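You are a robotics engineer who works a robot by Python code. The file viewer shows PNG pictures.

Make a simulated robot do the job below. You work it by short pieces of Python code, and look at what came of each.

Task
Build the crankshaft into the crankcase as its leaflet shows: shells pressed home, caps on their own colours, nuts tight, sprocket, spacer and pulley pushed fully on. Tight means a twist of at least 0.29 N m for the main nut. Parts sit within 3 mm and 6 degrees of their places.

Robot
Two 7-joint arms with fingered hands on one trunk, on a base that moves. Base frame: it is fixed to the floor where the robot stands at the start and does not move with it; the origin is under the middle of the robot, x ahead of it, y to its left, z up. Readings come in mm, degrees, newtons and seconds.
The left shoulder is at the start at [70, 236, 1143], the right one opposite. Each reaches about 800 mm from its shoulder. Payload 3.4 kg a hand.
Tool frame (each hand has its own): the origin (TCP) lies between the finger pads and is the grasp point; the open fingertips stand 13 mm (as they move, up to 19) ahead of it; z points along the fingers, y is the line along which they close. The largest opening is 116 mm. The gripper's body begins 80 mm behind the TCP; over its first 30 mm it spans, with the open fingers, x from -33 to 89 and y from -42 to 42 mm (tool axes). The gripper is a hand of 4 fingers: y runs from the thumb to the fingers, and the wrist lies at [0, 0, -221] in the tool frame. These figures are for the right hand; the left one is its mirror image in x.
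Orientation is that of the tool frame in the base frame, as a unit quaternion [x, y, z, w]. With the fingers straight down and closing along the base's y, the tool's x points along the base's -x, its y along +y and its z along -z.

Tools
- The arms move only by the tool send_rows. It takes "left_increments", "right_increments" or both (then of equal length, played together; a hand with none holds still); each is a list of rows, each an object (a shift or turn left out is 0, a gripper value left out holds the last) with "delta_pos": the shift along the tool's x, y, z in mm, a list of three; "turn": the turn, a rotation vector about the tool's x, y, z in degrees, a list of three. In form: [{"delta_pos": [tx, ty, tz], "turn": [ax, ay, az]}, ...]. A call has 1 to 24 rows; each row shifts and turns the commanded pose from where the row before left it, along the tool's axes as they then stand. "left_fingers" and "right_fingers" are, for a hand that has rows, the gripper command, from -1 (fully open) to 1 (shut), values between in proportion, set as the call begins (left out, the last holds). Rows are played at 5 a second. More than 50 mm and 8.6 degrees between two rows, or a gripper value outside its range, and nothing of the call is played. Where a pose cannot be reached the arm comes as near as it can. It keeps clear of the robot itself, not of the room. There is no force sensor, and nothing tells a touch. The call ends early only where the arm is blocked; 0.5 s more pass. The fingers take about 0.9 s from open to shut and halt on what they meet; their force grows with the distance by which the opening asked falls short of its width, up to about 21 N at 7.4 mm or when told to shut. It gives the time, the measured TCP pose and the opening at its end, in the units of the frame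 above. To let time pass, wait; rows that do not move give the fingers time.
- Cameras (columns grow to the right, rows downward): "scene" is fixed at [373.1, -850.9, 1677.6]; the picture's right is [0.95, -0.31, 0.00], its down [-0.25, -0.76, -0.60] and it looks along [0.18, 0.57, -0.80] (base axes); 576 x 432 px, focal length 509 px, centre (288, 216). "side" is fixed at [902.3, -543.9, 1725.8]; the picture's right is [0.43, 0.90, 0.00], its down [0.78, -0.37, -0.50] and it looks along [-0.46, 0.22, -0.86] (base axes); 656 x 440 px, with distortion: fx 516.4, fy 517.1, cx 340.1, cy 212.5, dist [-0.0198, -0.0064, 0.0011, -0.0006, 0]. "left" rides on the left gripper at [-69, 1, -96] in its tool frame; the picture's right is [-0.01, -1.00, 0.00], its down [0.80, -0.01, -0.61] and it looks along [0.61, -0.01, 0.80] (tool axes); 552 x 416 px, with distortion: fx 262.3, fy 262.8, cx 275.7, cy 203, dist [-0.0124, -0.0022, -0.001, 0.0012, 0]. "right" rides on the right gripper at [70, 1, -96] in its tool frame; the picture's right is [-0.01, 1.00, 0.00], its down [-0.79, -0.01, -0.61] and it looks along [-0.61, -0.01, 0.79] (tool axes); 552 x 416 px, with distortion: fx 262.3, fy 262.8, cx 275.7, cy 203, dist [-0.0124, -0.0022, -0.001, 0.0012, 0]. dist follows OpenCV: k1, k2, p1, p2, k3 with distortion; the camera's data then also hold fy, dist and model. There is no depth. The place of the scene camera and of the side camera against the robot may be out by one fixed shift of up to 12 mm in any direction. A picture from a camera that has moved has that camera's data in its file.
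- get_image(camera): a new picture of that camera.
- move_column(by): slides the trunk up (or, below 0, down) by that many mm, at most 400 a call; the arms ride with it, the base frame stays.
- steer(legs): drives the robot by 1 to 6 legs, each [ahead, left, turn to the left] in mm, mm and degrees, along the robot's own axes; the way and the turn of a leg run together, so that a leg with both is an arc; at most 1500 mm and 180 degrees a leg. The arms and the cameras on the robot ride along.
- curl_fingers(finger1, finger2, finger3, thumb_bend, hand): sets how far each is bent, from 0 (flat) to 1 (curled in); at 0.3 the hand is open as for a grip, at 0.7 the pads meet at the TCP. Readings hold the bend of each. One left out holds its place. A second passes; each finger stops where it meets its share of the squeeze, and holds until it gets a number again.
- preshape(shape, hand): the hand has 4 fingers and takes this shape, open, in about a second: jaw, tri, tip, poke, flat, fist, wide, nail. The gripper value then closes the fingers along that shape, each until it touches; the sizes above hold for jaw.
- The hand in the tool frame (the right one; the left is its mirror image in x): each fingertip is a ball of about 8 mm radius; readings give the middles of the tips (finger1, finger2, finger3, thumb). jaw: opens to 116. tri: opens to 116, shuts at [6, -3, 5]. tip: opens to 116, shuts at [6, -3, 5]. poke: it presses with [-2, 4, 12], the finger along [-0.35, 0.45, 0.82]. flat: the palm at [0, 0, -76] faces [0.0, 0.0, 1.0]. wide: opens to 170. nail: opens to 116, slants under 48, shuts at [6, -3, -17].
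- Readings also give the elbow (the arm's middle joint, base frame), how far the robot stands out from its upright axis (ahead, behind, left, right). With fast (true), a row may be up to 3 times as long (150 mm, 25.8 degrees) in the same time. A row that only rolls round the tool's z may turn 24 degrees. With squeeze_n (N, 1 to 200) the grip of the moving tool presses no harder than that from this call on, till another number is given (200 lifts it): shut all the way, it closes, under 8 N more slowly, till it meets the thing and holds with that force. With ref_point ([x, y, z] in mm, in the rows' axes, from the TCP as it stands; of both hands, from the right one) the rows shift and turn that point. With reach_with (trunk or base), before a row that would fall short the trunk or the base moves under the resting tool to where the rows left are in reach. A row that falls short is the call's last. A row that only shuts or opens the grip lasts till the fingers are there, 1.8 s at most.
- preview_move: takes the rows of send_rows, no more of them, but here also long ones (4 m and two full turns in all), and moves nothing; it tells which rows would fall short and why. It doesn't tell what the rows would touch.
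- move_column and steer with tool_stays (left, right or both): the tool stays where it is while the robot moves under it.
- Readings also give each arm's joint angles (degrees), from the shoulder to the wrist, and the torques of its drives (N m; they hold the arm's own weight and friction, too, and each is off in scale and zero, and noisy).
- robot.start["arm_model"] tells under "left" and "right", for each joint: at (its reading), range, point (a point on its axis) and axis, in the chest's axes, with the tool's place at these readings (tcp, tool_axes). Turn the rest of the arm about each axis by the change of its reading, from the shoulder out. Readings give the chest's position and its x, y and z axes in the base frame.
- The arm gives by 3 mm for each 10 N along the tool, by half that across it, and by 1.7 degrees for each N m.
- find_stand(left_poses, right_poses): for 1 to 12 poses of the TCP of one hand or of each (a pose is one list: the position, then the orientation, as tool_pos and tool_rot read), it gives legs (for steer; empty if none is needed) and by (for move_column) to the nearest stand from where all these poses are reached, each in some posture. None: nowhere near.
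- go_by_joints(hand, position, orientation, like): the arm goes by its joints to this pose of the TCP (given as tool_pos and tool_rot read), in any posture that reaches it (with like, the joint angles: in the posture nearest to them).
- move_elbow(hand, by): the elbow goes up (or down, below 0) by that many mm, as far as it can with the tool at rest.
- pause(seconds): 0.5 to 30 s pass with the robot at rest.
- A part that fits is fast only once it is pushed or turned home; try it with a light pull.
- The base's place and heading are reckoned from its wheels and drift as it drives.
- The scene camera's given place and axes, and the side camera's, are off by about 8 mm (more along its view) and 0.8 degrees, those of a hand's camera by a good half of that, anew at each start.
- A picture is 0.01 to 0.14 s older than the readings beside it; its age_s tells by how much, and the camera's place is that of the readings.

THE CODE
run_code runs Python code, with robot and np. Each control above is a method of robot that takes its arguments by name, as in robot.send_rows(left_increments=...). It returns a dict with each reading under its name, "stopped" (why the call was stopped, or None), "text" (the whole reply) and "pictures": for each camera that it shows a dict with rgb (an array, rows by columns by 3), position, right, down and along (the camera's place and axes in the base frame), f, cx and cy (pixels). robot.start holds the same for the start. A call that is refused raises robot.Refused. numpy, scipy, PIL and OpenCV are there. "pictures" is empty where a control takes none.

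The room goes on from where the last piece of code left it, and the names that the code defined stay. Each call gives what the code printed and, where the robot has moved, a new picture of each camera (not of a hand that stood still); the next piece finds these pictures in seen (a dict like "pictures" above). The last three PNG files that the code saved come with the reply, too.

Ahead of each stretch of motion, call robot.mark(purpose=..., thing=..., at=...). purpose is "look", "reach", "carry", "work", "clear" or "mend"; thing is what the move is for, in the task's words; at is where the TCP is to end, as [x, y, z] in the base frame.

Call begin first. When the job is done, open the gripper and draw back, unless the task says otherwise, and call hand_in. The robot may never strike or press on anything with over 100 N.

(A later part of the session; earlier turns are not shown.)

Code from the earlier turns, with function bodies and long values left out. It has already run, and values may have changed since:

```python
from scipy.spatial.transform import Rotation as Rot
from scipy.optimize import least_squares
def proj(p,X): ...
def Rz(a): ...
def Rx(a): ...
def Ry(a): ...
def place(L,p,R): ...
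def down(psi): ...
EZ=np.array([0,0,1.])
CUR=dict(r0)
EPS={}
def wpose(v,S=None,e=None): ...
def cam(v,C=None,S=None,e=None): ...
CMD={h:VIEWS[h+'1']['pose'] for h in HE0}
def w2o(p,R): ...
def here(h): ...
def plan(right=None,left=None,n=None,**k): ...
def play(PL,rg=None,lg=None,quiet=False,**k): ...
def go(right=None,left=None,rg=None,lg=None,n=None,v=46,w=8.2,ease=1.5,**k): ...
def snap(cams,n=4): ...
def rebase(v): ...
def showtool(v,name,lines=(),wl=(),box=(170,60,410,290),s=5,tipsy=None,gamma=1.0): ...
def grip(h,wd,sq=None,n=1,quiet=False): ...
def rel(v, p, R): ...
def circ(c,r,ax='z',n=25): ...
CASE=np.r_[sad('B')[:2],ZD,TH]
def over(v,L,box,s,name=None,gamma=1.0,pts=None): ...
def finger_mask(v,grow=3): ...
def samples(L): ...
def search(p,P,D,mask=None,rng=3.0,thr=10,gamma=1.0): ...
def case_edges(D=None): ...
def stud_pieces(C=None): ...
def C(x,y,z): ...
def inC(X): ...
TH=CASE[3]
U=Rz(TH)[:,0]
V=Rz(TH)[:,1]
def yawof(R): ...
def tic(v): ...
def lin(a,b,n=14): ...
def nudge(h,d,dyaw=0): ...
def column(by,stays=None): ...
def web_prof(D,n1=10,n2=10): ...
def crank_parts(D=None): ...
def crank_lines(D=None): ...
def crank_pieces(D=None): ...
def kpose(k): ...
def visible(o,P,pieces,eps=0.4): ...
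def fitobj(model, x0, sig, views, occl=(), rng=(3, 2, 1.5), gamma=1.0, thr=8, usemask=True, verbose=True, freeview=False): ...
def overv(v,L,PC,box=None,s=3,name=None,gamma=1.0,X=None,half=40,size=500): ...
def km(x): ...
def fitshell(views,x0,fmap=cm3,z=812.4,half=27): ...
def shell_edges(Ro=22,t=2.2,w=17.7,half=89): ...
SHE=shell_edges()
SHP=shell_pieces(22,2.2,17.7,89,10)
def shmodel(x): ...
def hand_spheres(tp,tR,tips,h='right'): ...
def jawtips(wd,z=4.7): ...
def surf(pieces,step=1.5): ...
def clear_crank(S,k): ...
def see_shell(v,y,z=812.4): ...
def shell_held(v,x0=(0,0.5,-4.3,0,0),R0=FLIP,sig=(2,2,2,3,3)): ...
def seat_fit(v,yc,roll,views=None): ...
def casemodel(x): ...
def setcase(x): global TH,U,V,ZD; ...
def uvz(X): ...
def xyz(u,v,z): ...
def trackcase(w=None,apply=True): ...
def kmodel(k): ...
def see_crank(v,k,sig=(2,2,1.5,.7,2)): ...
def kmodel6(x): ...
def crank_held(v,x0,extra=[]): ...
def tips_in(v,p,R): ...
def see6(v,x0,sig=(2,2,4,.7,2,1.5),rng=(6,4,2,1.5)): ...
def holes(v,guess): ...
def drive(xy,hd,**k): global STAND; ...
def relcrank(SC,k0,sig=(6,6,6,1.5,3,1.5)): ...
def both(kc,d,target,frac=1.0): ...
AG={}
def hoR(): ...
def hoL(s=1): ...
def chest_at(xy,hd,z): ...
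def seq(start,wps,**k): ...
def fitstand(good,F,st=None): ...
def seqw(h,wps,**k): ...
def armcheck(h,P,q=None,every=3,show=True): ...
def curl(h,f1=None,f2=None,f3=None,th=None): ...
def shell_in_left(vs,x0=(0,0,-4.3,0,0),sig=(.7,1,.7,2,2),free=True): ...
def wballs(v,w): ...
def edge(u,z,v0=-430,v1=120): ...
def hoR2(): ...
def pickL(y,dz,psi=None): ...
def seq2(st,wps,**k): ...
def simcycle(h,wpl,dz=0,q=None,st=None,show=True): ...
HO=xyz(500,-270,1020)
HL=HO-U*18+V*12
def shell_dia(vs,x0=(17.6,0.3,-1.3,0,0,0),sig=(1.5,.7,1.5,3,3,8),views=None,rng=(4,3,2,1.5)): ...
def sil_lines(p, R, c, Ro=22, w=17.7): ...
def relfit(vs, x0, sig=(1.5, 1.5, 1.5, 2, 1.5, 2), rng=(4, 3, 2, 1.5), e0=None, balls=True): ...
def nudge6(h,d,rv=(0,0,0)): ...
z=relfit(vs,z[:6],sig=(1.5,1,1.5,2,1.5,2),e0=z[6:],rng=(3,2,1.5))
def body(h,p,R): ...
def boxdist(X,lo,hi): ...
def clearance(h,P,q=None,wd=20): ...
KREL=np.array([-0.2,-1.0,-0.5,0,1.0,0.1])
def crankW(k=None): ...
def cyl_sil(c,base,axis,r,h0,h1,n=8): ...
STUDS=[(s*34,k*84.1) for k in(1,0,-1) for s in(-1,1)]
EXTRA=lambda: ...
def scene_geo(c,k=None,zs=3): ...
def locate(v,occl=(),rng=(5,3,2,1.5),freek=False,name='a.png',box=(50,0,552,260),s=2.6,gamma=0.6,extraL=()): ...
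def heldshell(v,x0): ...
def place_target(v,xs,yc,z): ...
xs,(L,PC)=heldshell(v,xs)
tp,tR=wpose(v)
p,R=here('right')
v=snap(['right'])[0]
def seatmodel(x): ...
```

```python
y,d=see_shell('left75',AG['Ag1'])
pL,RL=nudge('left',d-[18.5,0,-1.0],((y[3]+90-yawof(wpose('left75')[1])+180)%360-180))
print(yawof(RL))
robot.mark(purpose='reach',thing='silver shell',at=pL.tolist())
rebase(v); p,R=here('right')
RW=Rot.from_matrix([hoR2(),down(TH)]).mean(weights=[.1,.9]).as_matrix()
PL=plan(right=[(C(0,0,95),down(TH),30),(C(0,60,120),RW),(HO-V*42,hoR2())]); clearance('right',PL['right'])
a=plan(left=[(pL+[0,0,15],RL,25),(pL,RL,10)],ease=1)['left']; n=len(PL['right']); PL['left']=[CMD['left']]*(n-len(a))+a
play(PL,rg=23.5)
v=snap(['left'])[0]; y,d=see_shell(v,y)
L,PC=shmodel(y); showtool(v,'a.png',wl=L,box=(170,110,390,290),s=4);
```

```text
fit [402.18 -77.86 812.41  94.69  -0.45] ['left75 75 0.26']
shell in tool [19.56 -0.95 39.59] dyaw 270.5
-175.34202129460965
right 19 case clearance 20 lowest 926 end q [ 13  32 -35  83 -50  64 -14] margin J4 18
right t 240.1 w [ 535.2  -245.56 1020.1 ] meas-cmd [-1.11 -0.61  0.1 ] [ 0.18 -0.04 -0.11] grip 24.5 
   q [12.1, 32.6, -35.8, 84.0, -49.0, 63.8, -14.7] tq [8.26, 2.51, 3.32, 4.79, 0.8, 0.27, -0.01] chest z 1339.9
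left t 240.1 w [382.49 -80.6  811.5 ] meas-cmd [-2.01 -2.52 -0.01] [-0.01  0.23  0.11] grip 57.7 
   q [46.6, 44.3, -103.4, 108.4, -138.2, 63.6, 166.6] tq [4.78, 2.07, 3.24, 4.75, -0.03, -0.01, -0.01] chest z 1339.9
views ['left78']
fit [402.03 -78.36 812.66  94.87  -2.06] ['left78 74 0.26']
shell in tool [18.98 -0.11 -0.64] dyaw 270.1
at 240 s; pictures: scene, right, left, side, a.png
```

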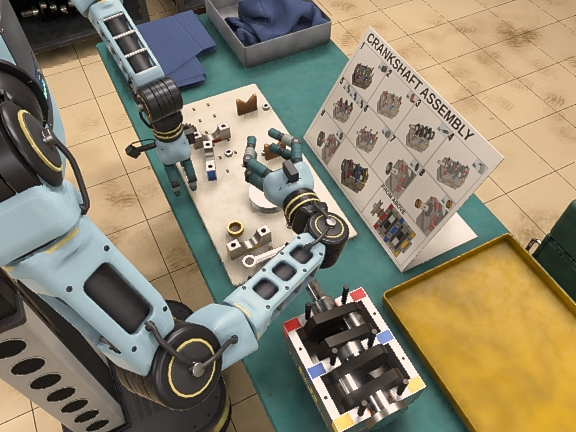

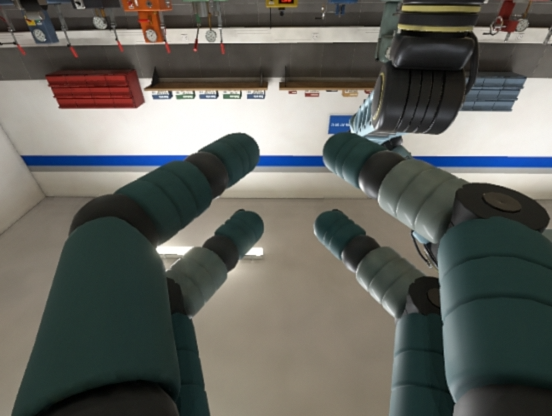

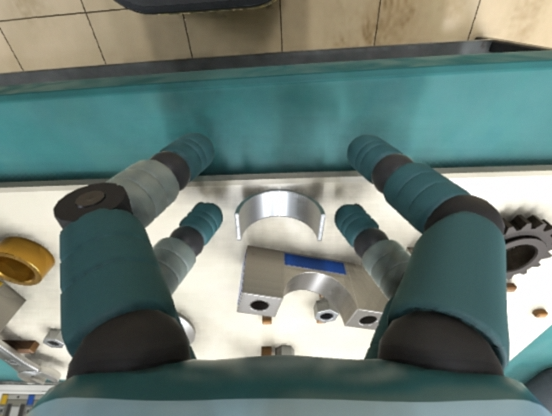

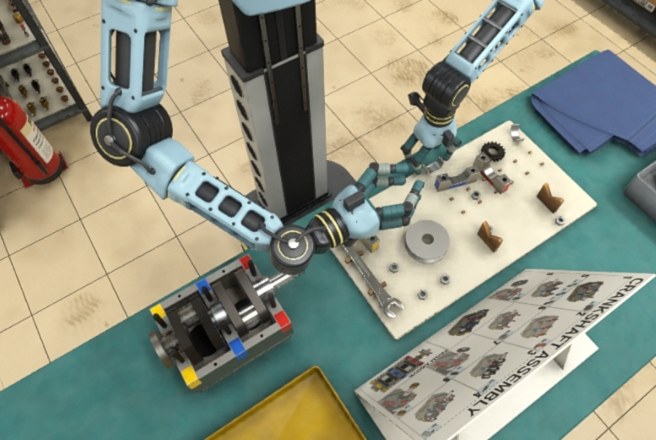

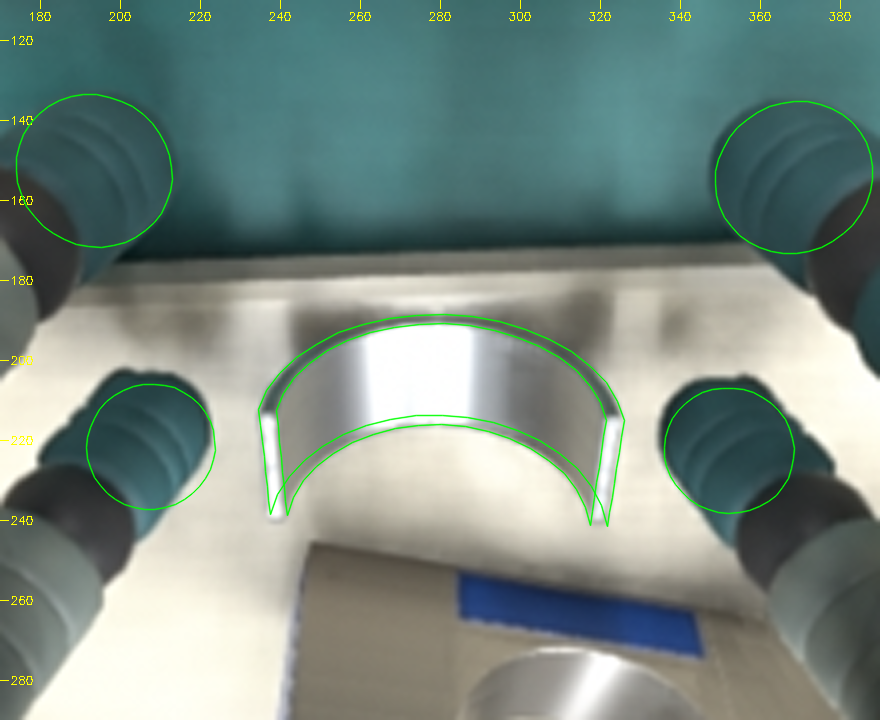

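```python
grip('left',38,sq=5,n=2)
robot.mark(purpose='carry',thing='silver shell',at=HL.tolist())
p,R=here('left')
go(left=[(p+[0,0,15],R,15),(p+[0,0,60]+U*5,R,35),(HL-U*1,hoL(1))]); print(CUR['left_fingertips'])
vs=snap(['left','right'])
x,sp,sR=shell_dia(vs,x0=(18.8,0,-0.8,0,0,0),sig=(1.5,.7,1.5,2,1.5,3)); tp,tR=wpose(vs[1]); d=tR.T@(sp-tp); print('by readings',d)
z=relfit(vs,np.r_[d+[0,-1,0],0,0,0],sig=(3,3,3,2,1.5,2),e0=[0.5,1.2,0,0,0,0],rng=(4,3,2,1.5))
```

```text
left t 241.8 w [382.49 -80.6  811.6 ] meas-cmd [-2.01 -2.52  0.09] [-0.01  0.23  0.11] grip 38.6 
   q [46.6, 44.3, -103.4, 108.4, -138.2, 63.6, 166.6] tq [4.55, 2.5, 3.27, 5.06, -0.06, -0.01, 0.0] chest z 1340.0
   tips [[-18.7, 26.7, 4.8], [19.2, 29.8, 5.0], [18.6, -28.9, 5.0], [-18.6, -27.2, 5.0]]
left t 246.3 w [ 507.94 -195.61 1018.1 ] meas-cmd [-2.2  -1.59 -1.9 ] [0.16 0.09 0.14] grip 38.2 
   q [25.0, 43.6, -61.6, 88.0, -26.3, 52.5, 62.3] tq [5.39, 4.24, 3.9, 5.95, 0.75, 0.21, 0.05] chest z 1341.9
[[-18.7, 26.7, 4.8], [19.6, 27.8, 4.5], [18.9, -26.5, 5.7], [-18.6, -27.2, 5.0]]
views ['left79', 'right79']
fit [18.65  0.24 -0.76  0.27  0.57 -0.37] ['left79 41 0.16']
by readings [ 1.49  2.3  53.05]
shell in right tool [ 3.33  1.15 52.62 -0.37 -0.1  -0.06] left cam err [ 0.61  0.57 -1.81  0.1  -0.04  0.02] [69, 67]
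at 246 s; pictures: scene, right, left, side, a.png
```

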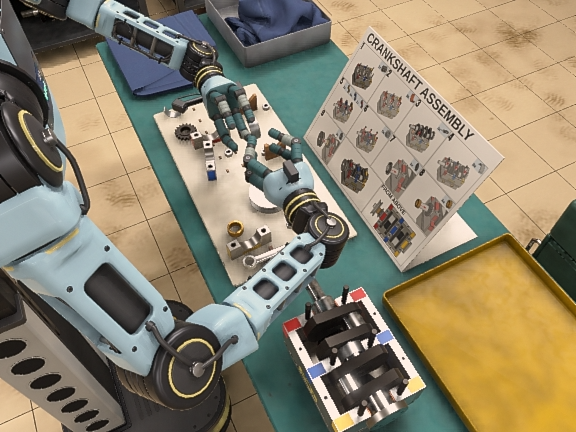

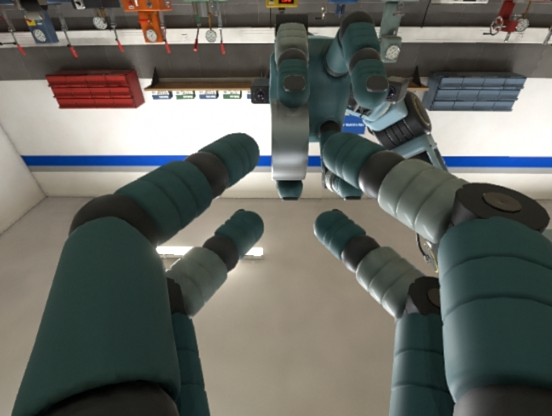

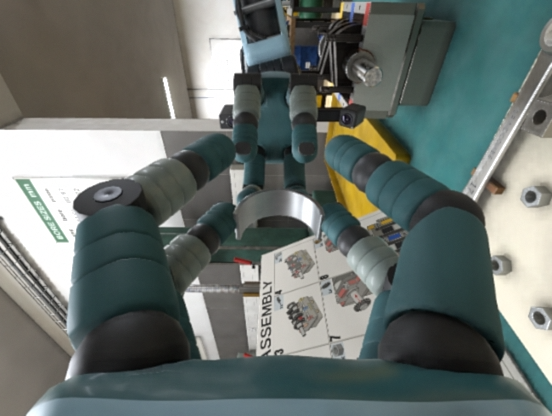

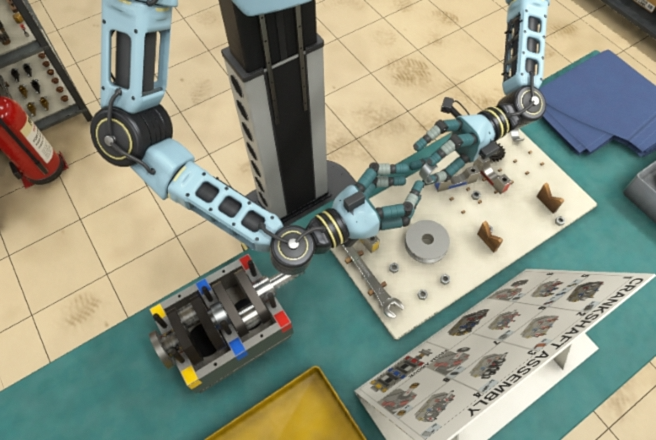

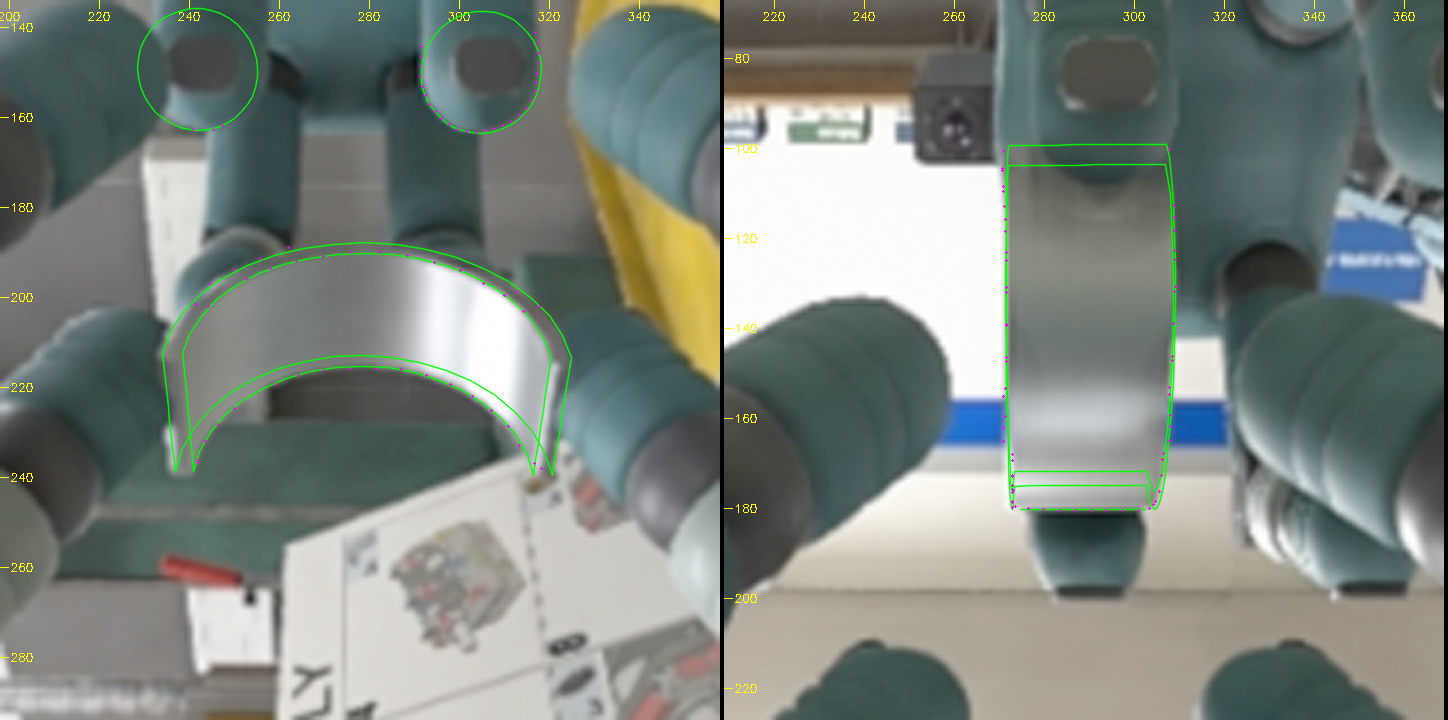

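```python
p,R=nudge6('right',[2.6,0.9,38.6])
robot.mark(purpose='reach',thing='silver shell',at=p.tolist())
go(right=[(p-V*18,R,20),(p,R,10)],ease=1); print(CUR['right_fingertips'],CUR['left_fingertips'])
vs=snap(['left','right'])
z=relfit(vs,[0,0,14,0,0,0],sig=(3,3,3,2,1.5,2),e0=z[6:],rng=(4,3,2,1.5))
```

```text
right t 247.7 w [ 528.37 -208.77 1016.1 ] meas-cmd [-1.78 -1.95 -1.3 ] [ 0.24 -0.1  -0.28] grip 24.5 
   q [13.4, 28.6, -38.7, 83.4, -51.5, 60.1, -14.2] tq [7.53, 1.7, 2.87, 5.45, 0.72, 0.16, 0.04] chest z 1341.9
[[18.5, 20.0, 4.7], [-19.5, 19.5, 4.0], [-18.7, -20.3, 4.8], [19.5, -19.9, 5.1]] [[-18.7, 26.7, 4.8], [18.9, 27.6, 4.9], [19.2, -27.0, 4.1], [-18.6, -27.2, 5.0]]
views ['left80', 'right80']
shell in right tool [-1.1  -0.99 16.91  0.36  0.06  0.87] left cam err [ 0.95  1.1  -1.38  0.01  0.01 -0.01] [63, 59]
at 248 s; pictures: scene, right, side, a.png
```

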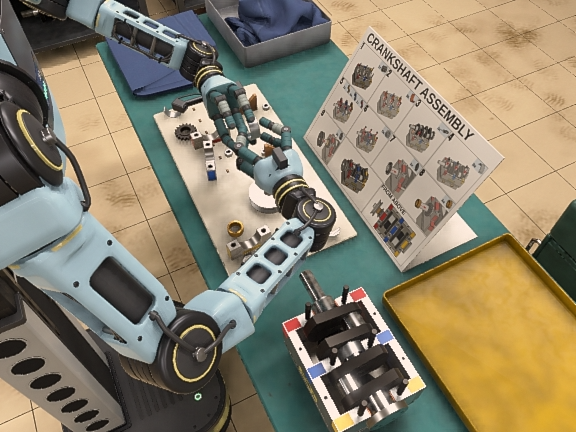

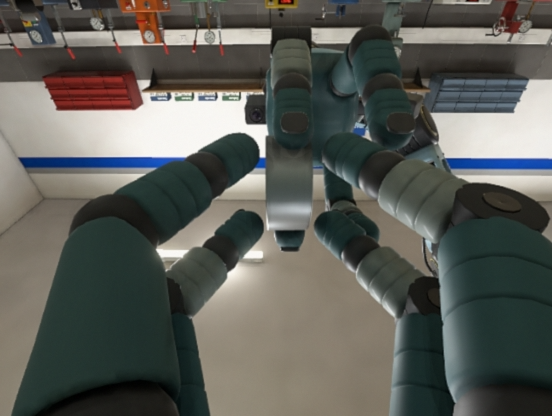

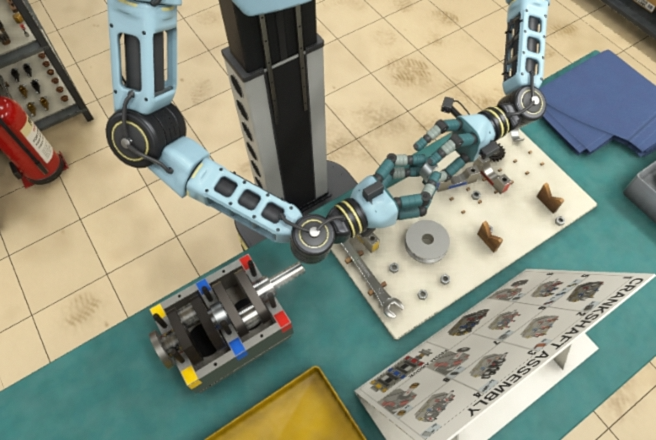

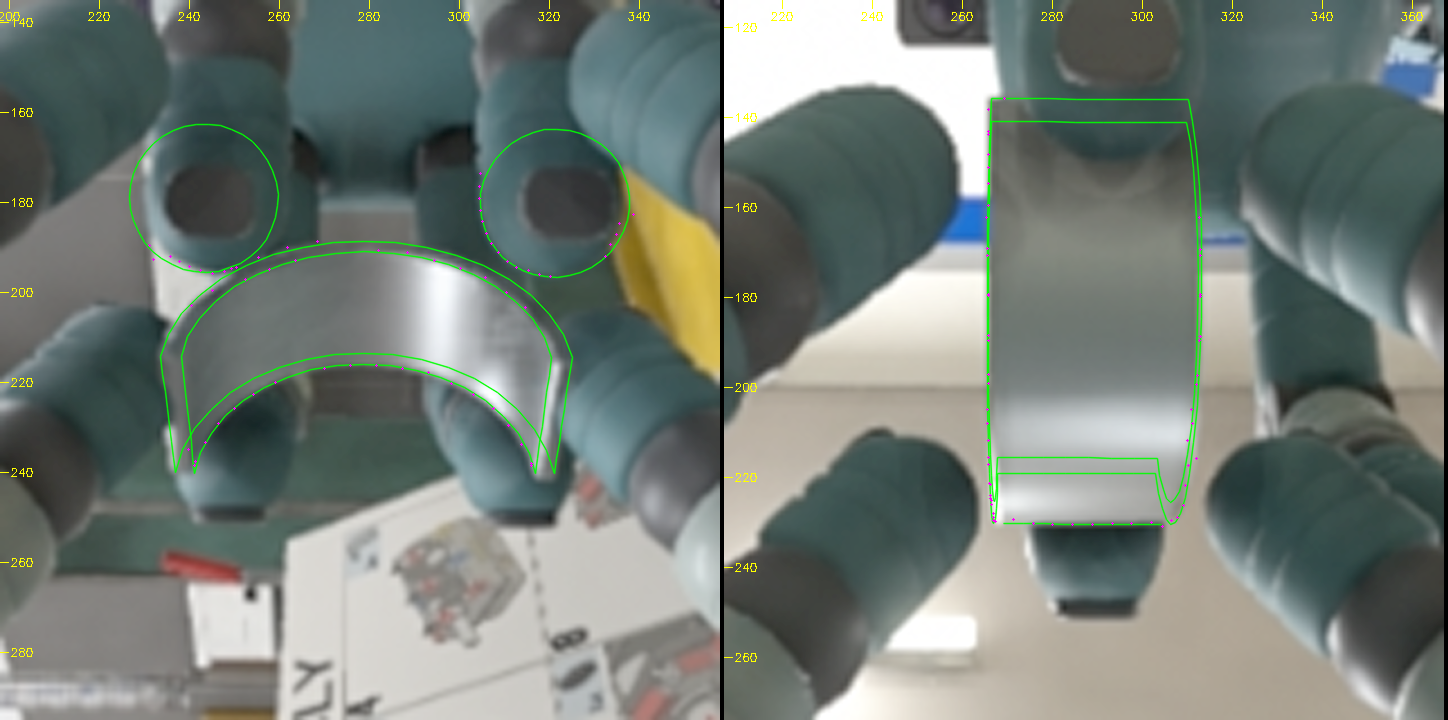

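```python
go(right=[nudge6('right',[-1.2,-1.0,3.4],[0,0,0.6])+(8,)],ease=0.01,quiet=True)
vs=snap(['left','right'])
z=relfit(vs,[0,0,13.7,0,0,0],sig=(3,3,3,2,1.5,2),e0=z[6:],rng=(3,2,1.5))
if abs(z[0]-0.2)<0.9 and abs(z[1])<1.6 and abs(z[2]-13.5)<1.2:
    grip('right',13,sq=3,n=2); vs=snap(['left','right'])
    z=relfit(vs,z[:6],sig=(2,2,2,2,1.5,2),e0=z[6:],rng=(3,2,1.5))
```

```text
views ['left81', 'right81']
shell in right tool [ 1.02  0.24 13.37  0.74 -0.02  0.2 ] left cam err [ 1.35  1.38 -1.31  0.01  0.01  0.01] [62, 56]
right t 249.2 w [ 530.21 -205.69 1017.6 ] meas-cmd [-0.47 -2.36 -1.  ] [-0.12 -0.09 -0.11] grip 15.8 
   q [13.9, 28.5, -39.2, 83.8, -51.8, 59.4, -12.7] tq [8.12, 1.49, 3.33, 5.19, 0.77, 0.18, 0.0] chest z 1341.9
   tips [[18.9, 16.0, 3.9], [-18.0, 16.8, 4.9], [-18.2, -14.6, 5.2], [18.9, -15.1, 3.6]]
views ['left82', 'right82']
shell in right tool [ 0.53  0.66 13.37  0.23  0.09 -0.31] left cam err [ 1.3   1.77 -0.4  -0.03  0.03  0.02] [58, 20]
at 249 s; pictures: scene, right, side, a.png
```

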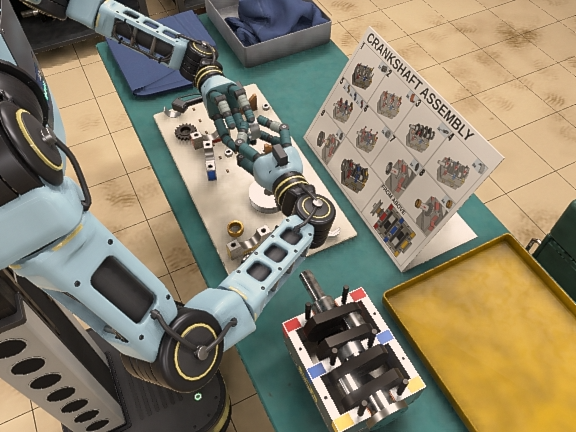

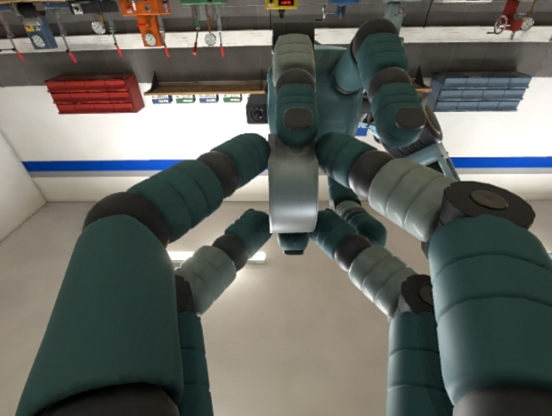

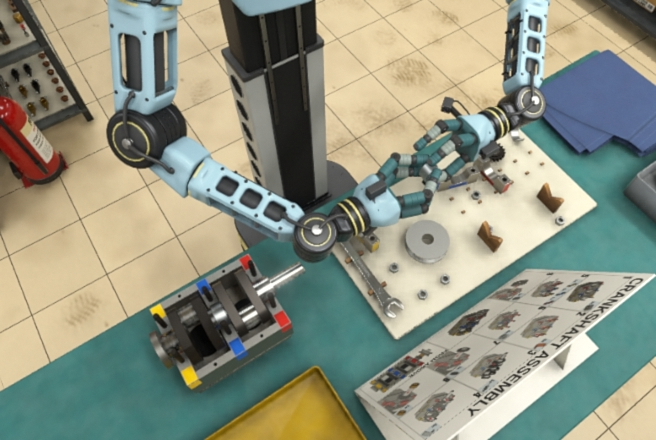

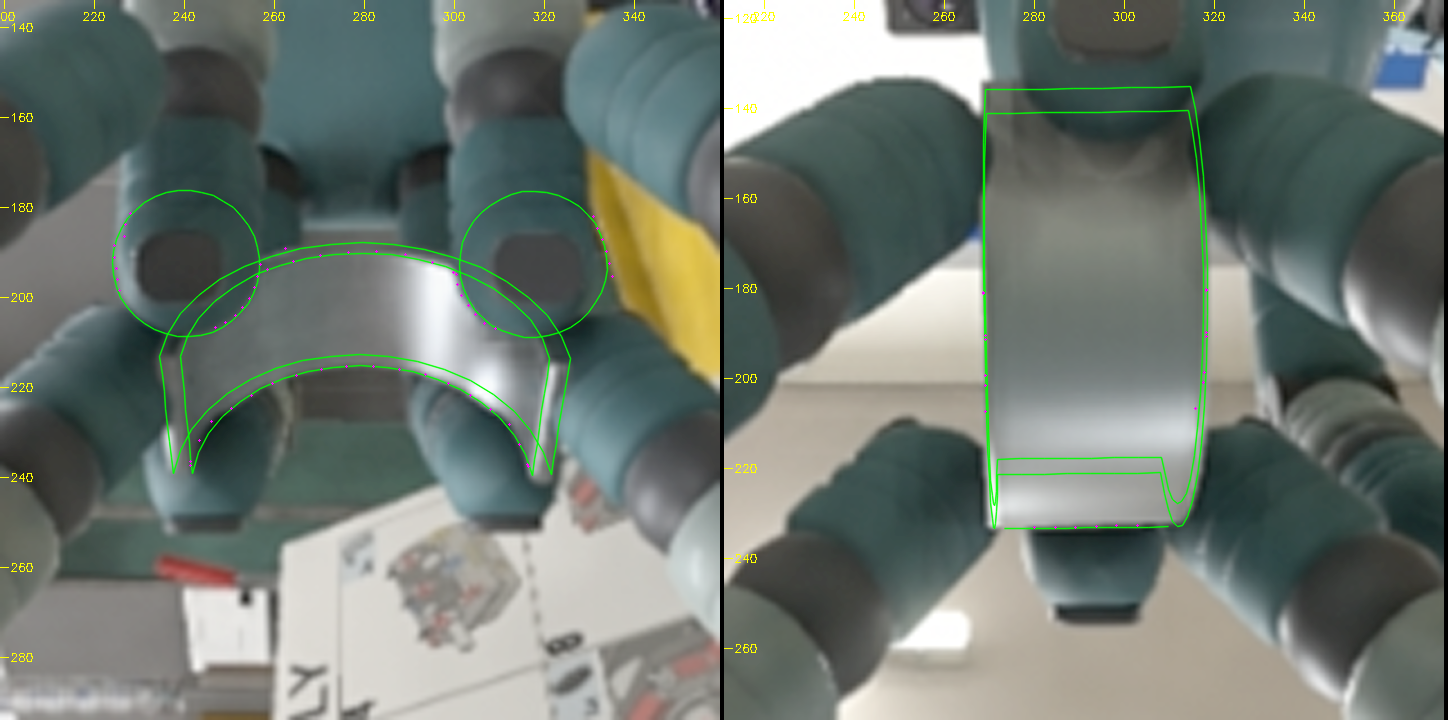

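```python
pl,Rl=here('left')
robot.mark(purpose='clear',thing='silver shell',at=(pl+V*45).tolist())
grip('left',58,n=2,quiet=True); print(CUR['right_fingertips'],CUR['right_grip_width'])
vs=snap(['left','right']); z=relfit(vs,z[:6],sig=(1.5,1,1.5,2,1.5,2),e0=z[6:],rng=(3,2,1.5))
rebase(vs[0]); rebase(vs[1]); pl,Rl=here('left'); pr,Rr=here('right')
AG['Ag2'][2]=812.4; pf,Rf=pickL(AG['Ag2'],0); print(uvz(pf))
WR=[(pr-V*25,Rr,20),(C(0,40,120),RW),(C(0,-84,92),down(TH)),(C(0,-84,66),down(TH),20)]; WL=[(pl+V*35,Rl,20),(pf+[0,0,95],Rf),(pf+[0,0,40],Rf)]
PL=plan(right=WR,left=WL,v=42); clearance('right',PL['right']); Q=armcheck('left',PL['left']+[w2o(pf,Rf)])
```

```text
[[18.9, 16.0, 3.9], [-18.0, 16.8, 4.9], [-18.2, -14.6, 5.2], [18.9, -15.1, 3.6]] 15.7
views ['left83', 'right83']
shell in right tool [ 0.33  0.71 13.69  0.24  0.29 -0.  ] left cam err [ 1.5   1.72 -0.28  0.   -0.01  0.03] [94, 20]
[431.53 107.07 812.1 ]
right 22 case clearance 31 lowest 925 end q [  20   82  -42   95 -100   69  101] margin J4 19
0 [ 25  44 -61  87 -26  53  62] elbow [ 253  126 1152] wrist [ 477  -32 1019] tcp [ 479 -254 1019]
3 [ 29  48 -62  82 -30  65  58] elbow [ 259  141 1171] wrist [ 500   21 1029] tcp [ 475 -198 1009]
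6 [ 37  49 -65  76 -43  79  49] elbow [ 278  147 1192] wrist [ 537   59 1057] tcp [ 467 -140  990]
9 [ 43  53 -67  76 -57  85  37] elbow [ 285  157 1212] wrist [ 553   78 1091] tcp [459 -83 971]
12 [ 46  59 -70  84 -71  85  25] elbow [ 274  175 1233] wrist [ 543   86 1119] tcp [450 -25 951]
15 [ 46  67 -72  95 -87  78  15] elbow [ 248  197 1256] wrist [ 507   91 1136] tcp [442  33 932]
18 [  42   78  -75  106 -105   65    7] elbow [ 211  216 1282] wrist [ 451  102 1133] tcp [434  90 913]
21 [  37   74  -79  100 -114   54    5] elbow [ 215  209 1262] wrist [ 432  107 1074] tcp [432 107 852]
22 [  35   68  -80   92 -115   50    4] elbow [ 225  198 1239] wrist [ 432  107 1034] tcp [432 107 812]
at 250 s; pictures: scene, left, side, a.png
```

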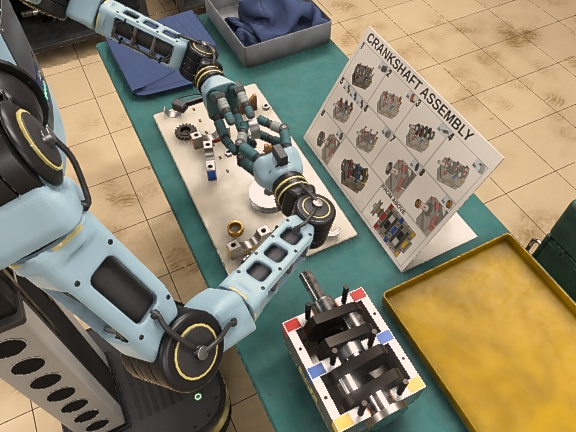

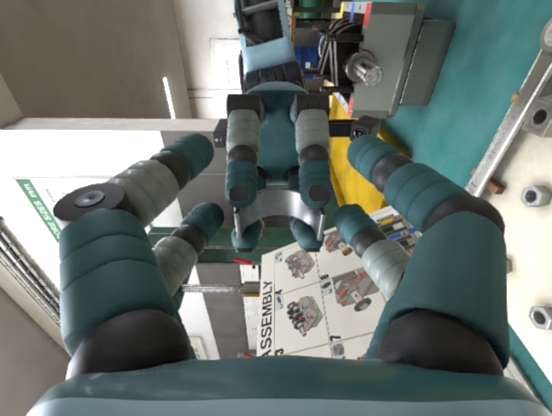

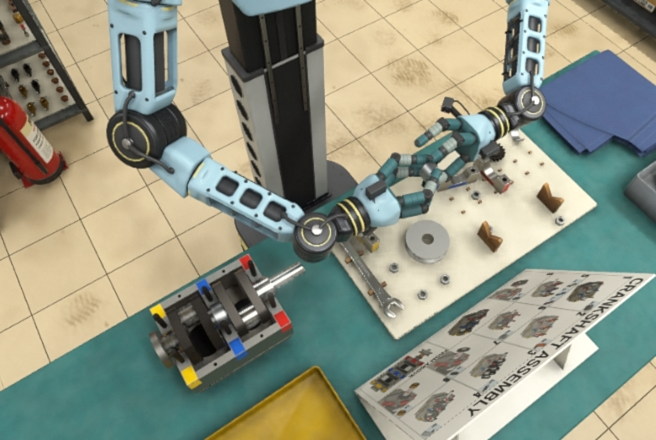

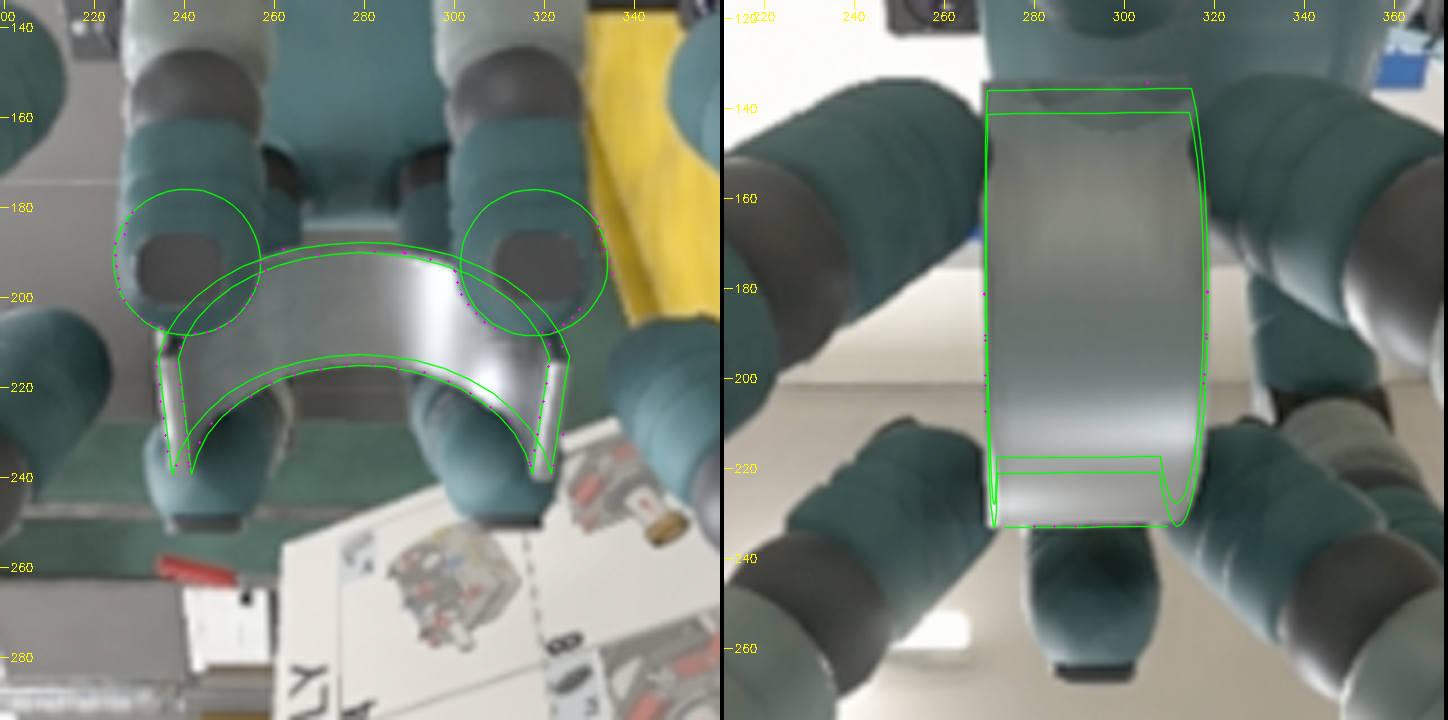

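```python
robot.mark(purpose='carry',thing='silver shell',at=C(0,-84,48).tolist())
play(PL); print(CUR['right_fingertips'])
vs=snap(['right','left']); v=vs[0]; vl=vs[1]
xs,(L,PC)=heldshell(v,z[:6]); locate(v,PC,box=(100,0,552,260),s=2.2); tp,tR=wpose(v); print('shell in case',inC(tp+tR@xs[:3]))
y,d=see_shell(vl,AG['Ag2']); showtool(vl,'b.png',wl=shmodel(y)[0],box=(170,90,390,270),s=3);
```

```text
right t 255.9 w [ 577.29 -687.43  962.7 ] meas-cmd [-0.61 -0.08 -2.62] [ 0.2   0.36 -0.05] grip 15.7 
   q [20.5, 82.5, -42.5, 95.6, -99.5, 69.4, 101.7] tq [6.46, 10.93, 5.76, 1.2, 0.03, -0.03, 0.02] chest z 1341.9
left t 255.9 w [413.88 162.22 851.6 ] meas-cmd [-0.27  0.46 -0.5 ] [-0.19 -0.13  0.06] grip 58.0 
   q [35.0, 74.2, -76.7, 99.7, -113.7, 53.8, 3.7] tq [3.63, 9.61, 4.29, 1.79, -0.06, -0.07, -0.02] chest z 1341.9
[[18.9, 16.0, 3.9], [-18.0, 16.8, 4.9], [-18.2, -14.6, 5.2], [18.9, -15.1, 3.6]]
views ['right84', 'left84']
fit [ 1.41  0.62 13.13  0.11 -0.02  0.25] ['right84 21 0.23']
right84 n 185 med 0.32 eps [ 0.12  0.67 -0.67  0.03 -0.05  0.16] crank 
tool in case [ -0.06 -83.32  62.9 ] [0.23 0.33 0.13] cmd [  0. -84.  66.]
shell in case [ -1.54 -82.65  49.78]
fit [408.08 144.04 812.43 -20.55  -0.09] ['left84 79 0.19']
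shell in tool [18.26 -0.89 39.59] dyaw -91.1
at 256 s; pictures: scene, right, left, side, a.png, b.png
```

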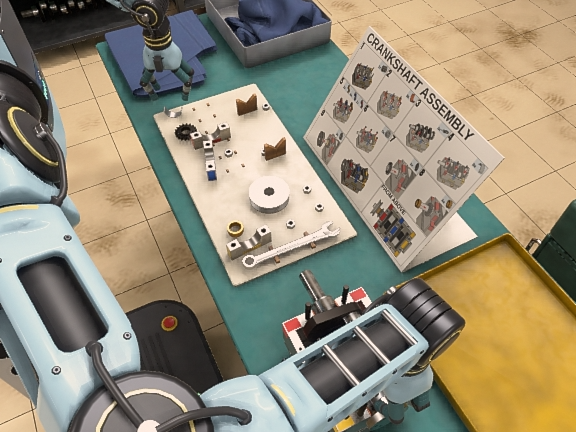

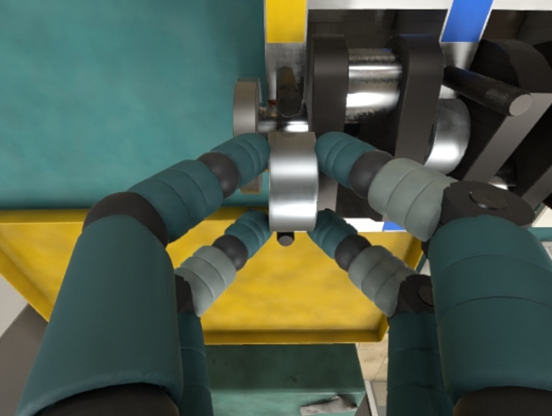

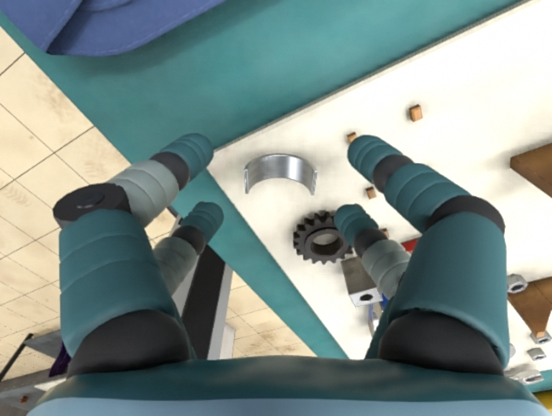

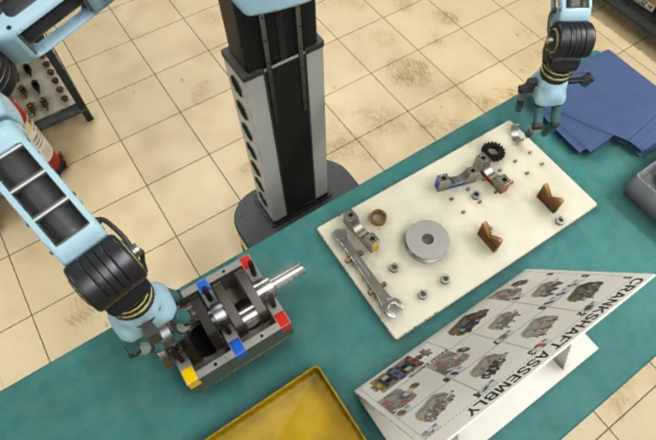

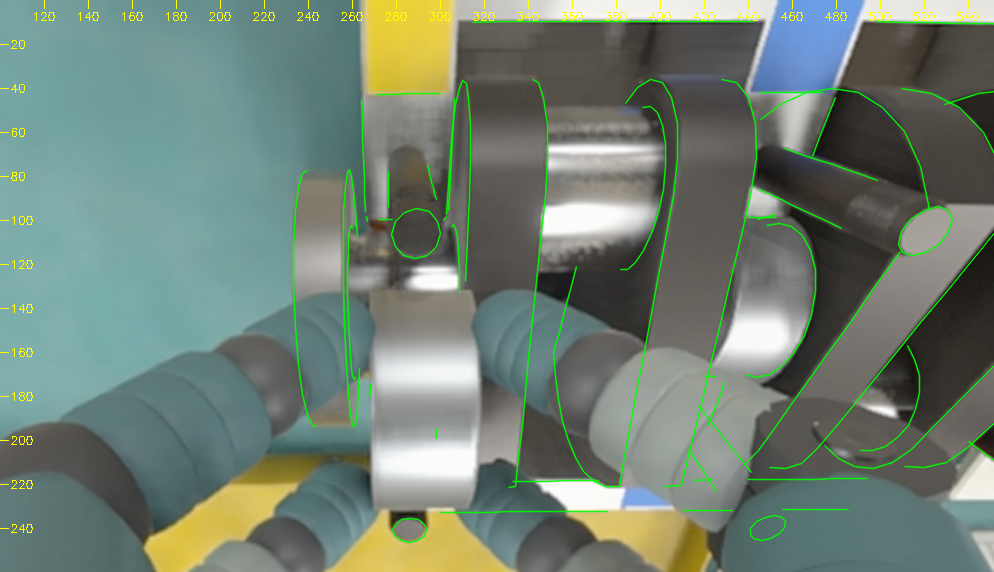

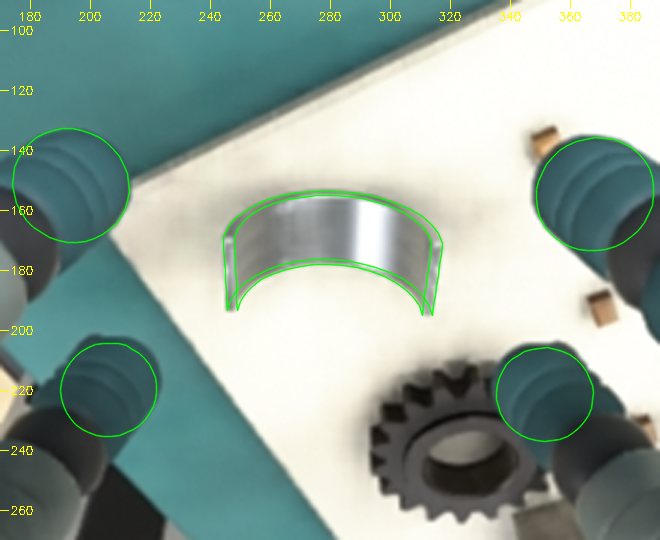

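```python
p,R=place_target(v,xs,-84.7,48.4)
pL,RL=nudge('left',d-[18.7,0,-0.9],-1.1)
go(right=[(p,R,10)],left=[(pL+[0,0,15],RL,25),(pL,RL,12)],ease=1)
vs=snap(['right','left']); v=vs[0]; vl=vs[1]
xs,(L,PC)=heldshell(v,xs); locate(v,PC,name=None); tp,tR=wpose(v); sc_=inC(tp+tR@xs[:3]); print('shell in case',sc_)
y,d=see_shell(vl,y)
e=np.array([0,-84.7])-sc_[:2]
if np.abs(e).max()<3:
    if np.abs(e).max()>1.2:
        p,R=here('right'); go(right=[(p+U*e[0]*.8+V*e[1]*.8,R,8)],ease=0.01,quiet=True)
    grip('right',30,sq=15,n=2)
    v=snap(['right'])[0]; locate(v,seatmodel([0,-84,0,0,0,0])[1],name=None)
    over(v,seatmodel([0,-84.1,0,0,0,0])[0],(230,70,350,220),5,'a.png',gamma=0.7)
```

```text
right t 257.7 w [ 577.26 -689.53  947.5 ] meas-cmd [-2.36 -0.44 -3.32] [ 0.24  0.21 -0.17] grip 15.7 
   q [19.9, 80.9, -43.1, 93.8, -100.9, 67.7, 101.3] tq [6.93, 10.44, 5.57, 1.06, 0.05, 0.03, 0.02] chest z 1341.9
left t 257.7 w [413.4  163.43 811.6 ] meas-cmd [-1.76  1.53 -0.01] [-0.23  0.12 -0.24] grip 58.0 
   q [32.9, 68.4, -77.9, 91.2, -114.7, 49.9, 0.5] tq [4.11, 9.39, 3.81, 2.28, -0.1, -0.05, 0.02] chest z 1341.9
views ['right85', 'left85']
fit [ 2.18  0.7  12.42  0.08 -0.11 -0.23] ['right85 26 0.35']
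right85 n 172 med 0.39 eps [ 1.17  0.58  0.24 -0.   -0.01  0.07] crank 
tool in case [  0.86 -85.56  48.48] [ 0.01 -0.1   0.06] cmd [  1.47 -85.99  51.5 ]
shell in case [ -1.3  -84.87  36.05]
fit [408.2  143.35 812.97 -20.45  -0.54] ['left85 71 0.24']
shell in tool [20.34 -1.77 -0.99] dyaw -89.6
right t 259.3 w [ 578.87 -688.85  948.7 ] meas-cmd [-1.77 -0.02 -2.12] [ 0.24  0.21 -0.17] grip 29.1 
   q [20.0, 80.8, -43.1, 93.9, -101.0, 67.9, 101.4] tq [6.89, 10.33, 5.6, 0.99, 0.06, 0.04, 0.02] chest z 1341.9
   tips [[19.3, 23.1, 4.9], [-18.8, 22.7, 4.8], [-18.8, -22.4, 5.1], [18.8, -22.8, 5.5]]
views ['right86']
right86 n 223 med 0.36 eps [ 0.82  1.31 -0.07  0.04  0.    0.19] crank 
tool in case [  1.57 -84.49  48.88] [ 0.04 -0.03  0.16] cmd [  2.51 -85.85  51.5 ]
at 259 s; pictures: scene, right, left, side, a.png
```

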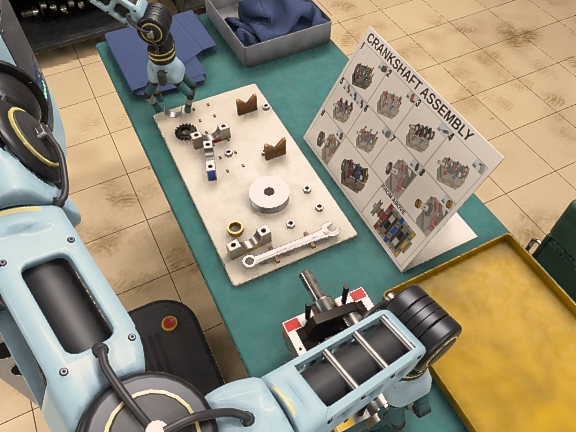

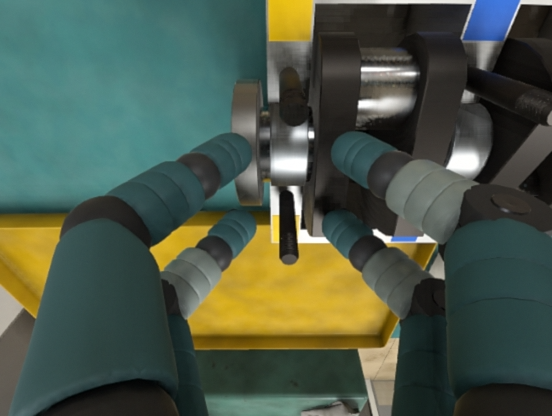

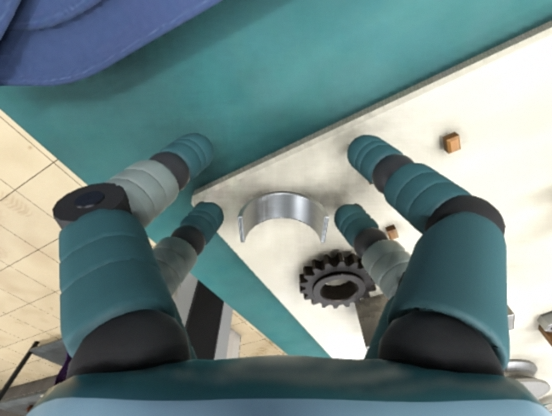

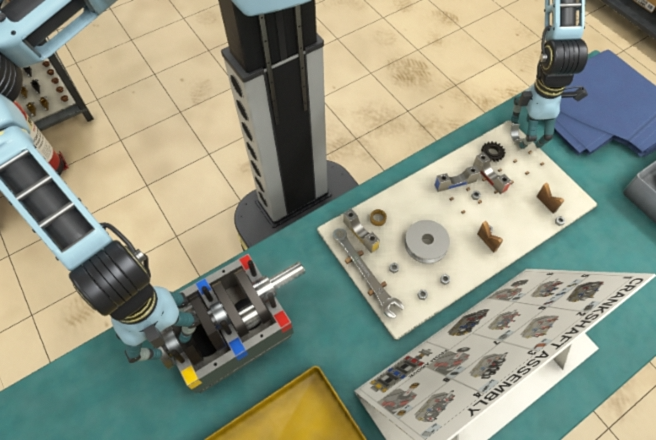

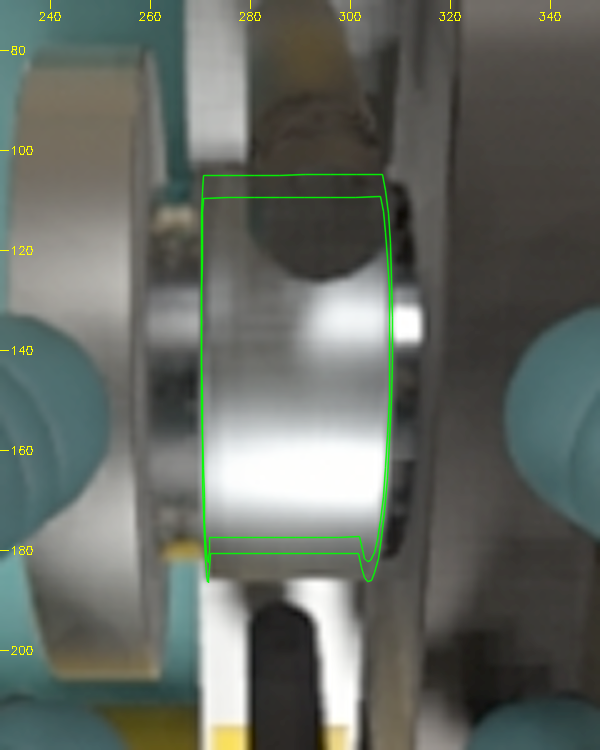

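```python
robot.mark(purpose='reach',thing='silver shell',at=here('left')[0].tolist())
go(left=[nudge6('left',[1.3,-1.5,0])+(8,)],ease=0.01,quiet=True)
grip('left',38,sq=5,n=2)
robot.mark(purpose='carry',thing='silver shell',at=HL.tolist())
rebase(v); p,R=here('left')
PL=plan(right=[(C(0,-84,92),down(TH),30),(C(0,40,122),RW),(HO-V*42,hoR2())],left=[(p+[0,0,15],R,15),(p+[0,0,70],R,35),(HL-U*1,hoL(1))]); clearance('right',PL['right']); Q=armcheck('left',PL['left'],every=6)
play(PL,rg=23.5); print(CUR['left_fingertips'])
vs=snap(['left','right'])
x,sp,sR=shell_dia(vs,x0=(18.8,0,-0.8,0,0,0),sig=(1.5,.7,1.5,2,1.5,3)); tp,tR=wpose(vs[1]); d=tR.T@(sp-tp); print('by readings',d)
z=relfit(vs,np.r_[d+[0,-1,0],0,0,0],sig=(3,3,3,2,1.5,2),e0=[1,1.3,-0.7,0,0,0],rng=(4,3,2,1.5))
```

```text
left t 261.7 w [415.58 162.   813.  ] meas-cmd [-0.53  1.86  1.39] [-0.23  0.12 -0.24] grip 38.2 
   q [33.0, 68.2, -77.9, 91.4, -115.0, 50.2, 0.9] tq [4.02, 9.66, 3.92, 2.34, -0.02, -0.02, -0.02] chest z 1341.9
   tips [[-19.5, 26.7, 4.7], [18.0, 29.2, 5.2], [18.8, -28.8, 5.1], [-18.3, -26.8, 5.3]]
right 21 case clearance 20 lowest 926 end q [ 14  33 -38  83 -47  63 -16] margin J4 19
0 [  33   68  -78   92 -116   51    2] elbow [ 223  198 1238] wrist [ 433  105 1038] tcp [433 105 817]
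6 [ 43  64 -71  93 -90  77  13] elbow [ 252  189 1243] wrist [ 507   82 1116] tcp [444  27 912]
12 [ 41  49 -65  75 -60  85  37] elbow [ 289  144 1199] wrist [ 556   58 1080] tcp [ 460 -102  961]
18 [ 27  43 -58  83 -35  63  62] elbow [ 259  124 1155] wrist [ 500  -12 1026] tcp [ 477 -231 1010]
20 [ 23  42 -57  87 -30  54  65] elbow [ 248  118 1144] wrist [ 479  -37 1020] tcp [ 481 -258 1020]
right t 267.4 w [ 537.68 -247.19 1019.3 ] meas-cmd [ 1.39 -2.21 -0.7 ] [-0.22 -0.13 -0.05] grip 22.5 
   q [13.6, 33.9, -38.2, 83.6, -46.9, 62.9, -15.8] tq [8.06, 3.43, 3.65, 4.93, 0.77, 0.23, 0.02] chest z 1342.4
left t 267.4 w [ 509.04 -195.72 1017.3 ] meas-cmd [-1.1  -1.69 -2.7 ] [ 0.01 -0.08 -0.02] grip 37.9 
   q [23.5, 42.4, -58.8, 86.9, -28.8, 54.1, 63.5] tq [5.45, 4.17, 4.09, 6.06, 0.78, 0.19, 0.04] chest z 1342.4
[[-19.5, 26.7, 4.7], [18.9, 27.8, 4.8], [19.4, -26.2, 3.7], [-18.3, -26.8, 5.3]]
views ['left87', 'right87']
fit [18.88  0.66 -0.37  0.6   0.26 -0.18] ['left87 36 0.18']
by readings [ 0.86  2.8  55.37]
shell in right tool [ 1.46  0.57 54.86 -0.36 -0.06  0.1 ] left cam err [ 1.38  1.02 -0.59  0.08 -0.03  0.05] [70, 65]
at 267 s; pictures: scene, right, left, side, a.png
```

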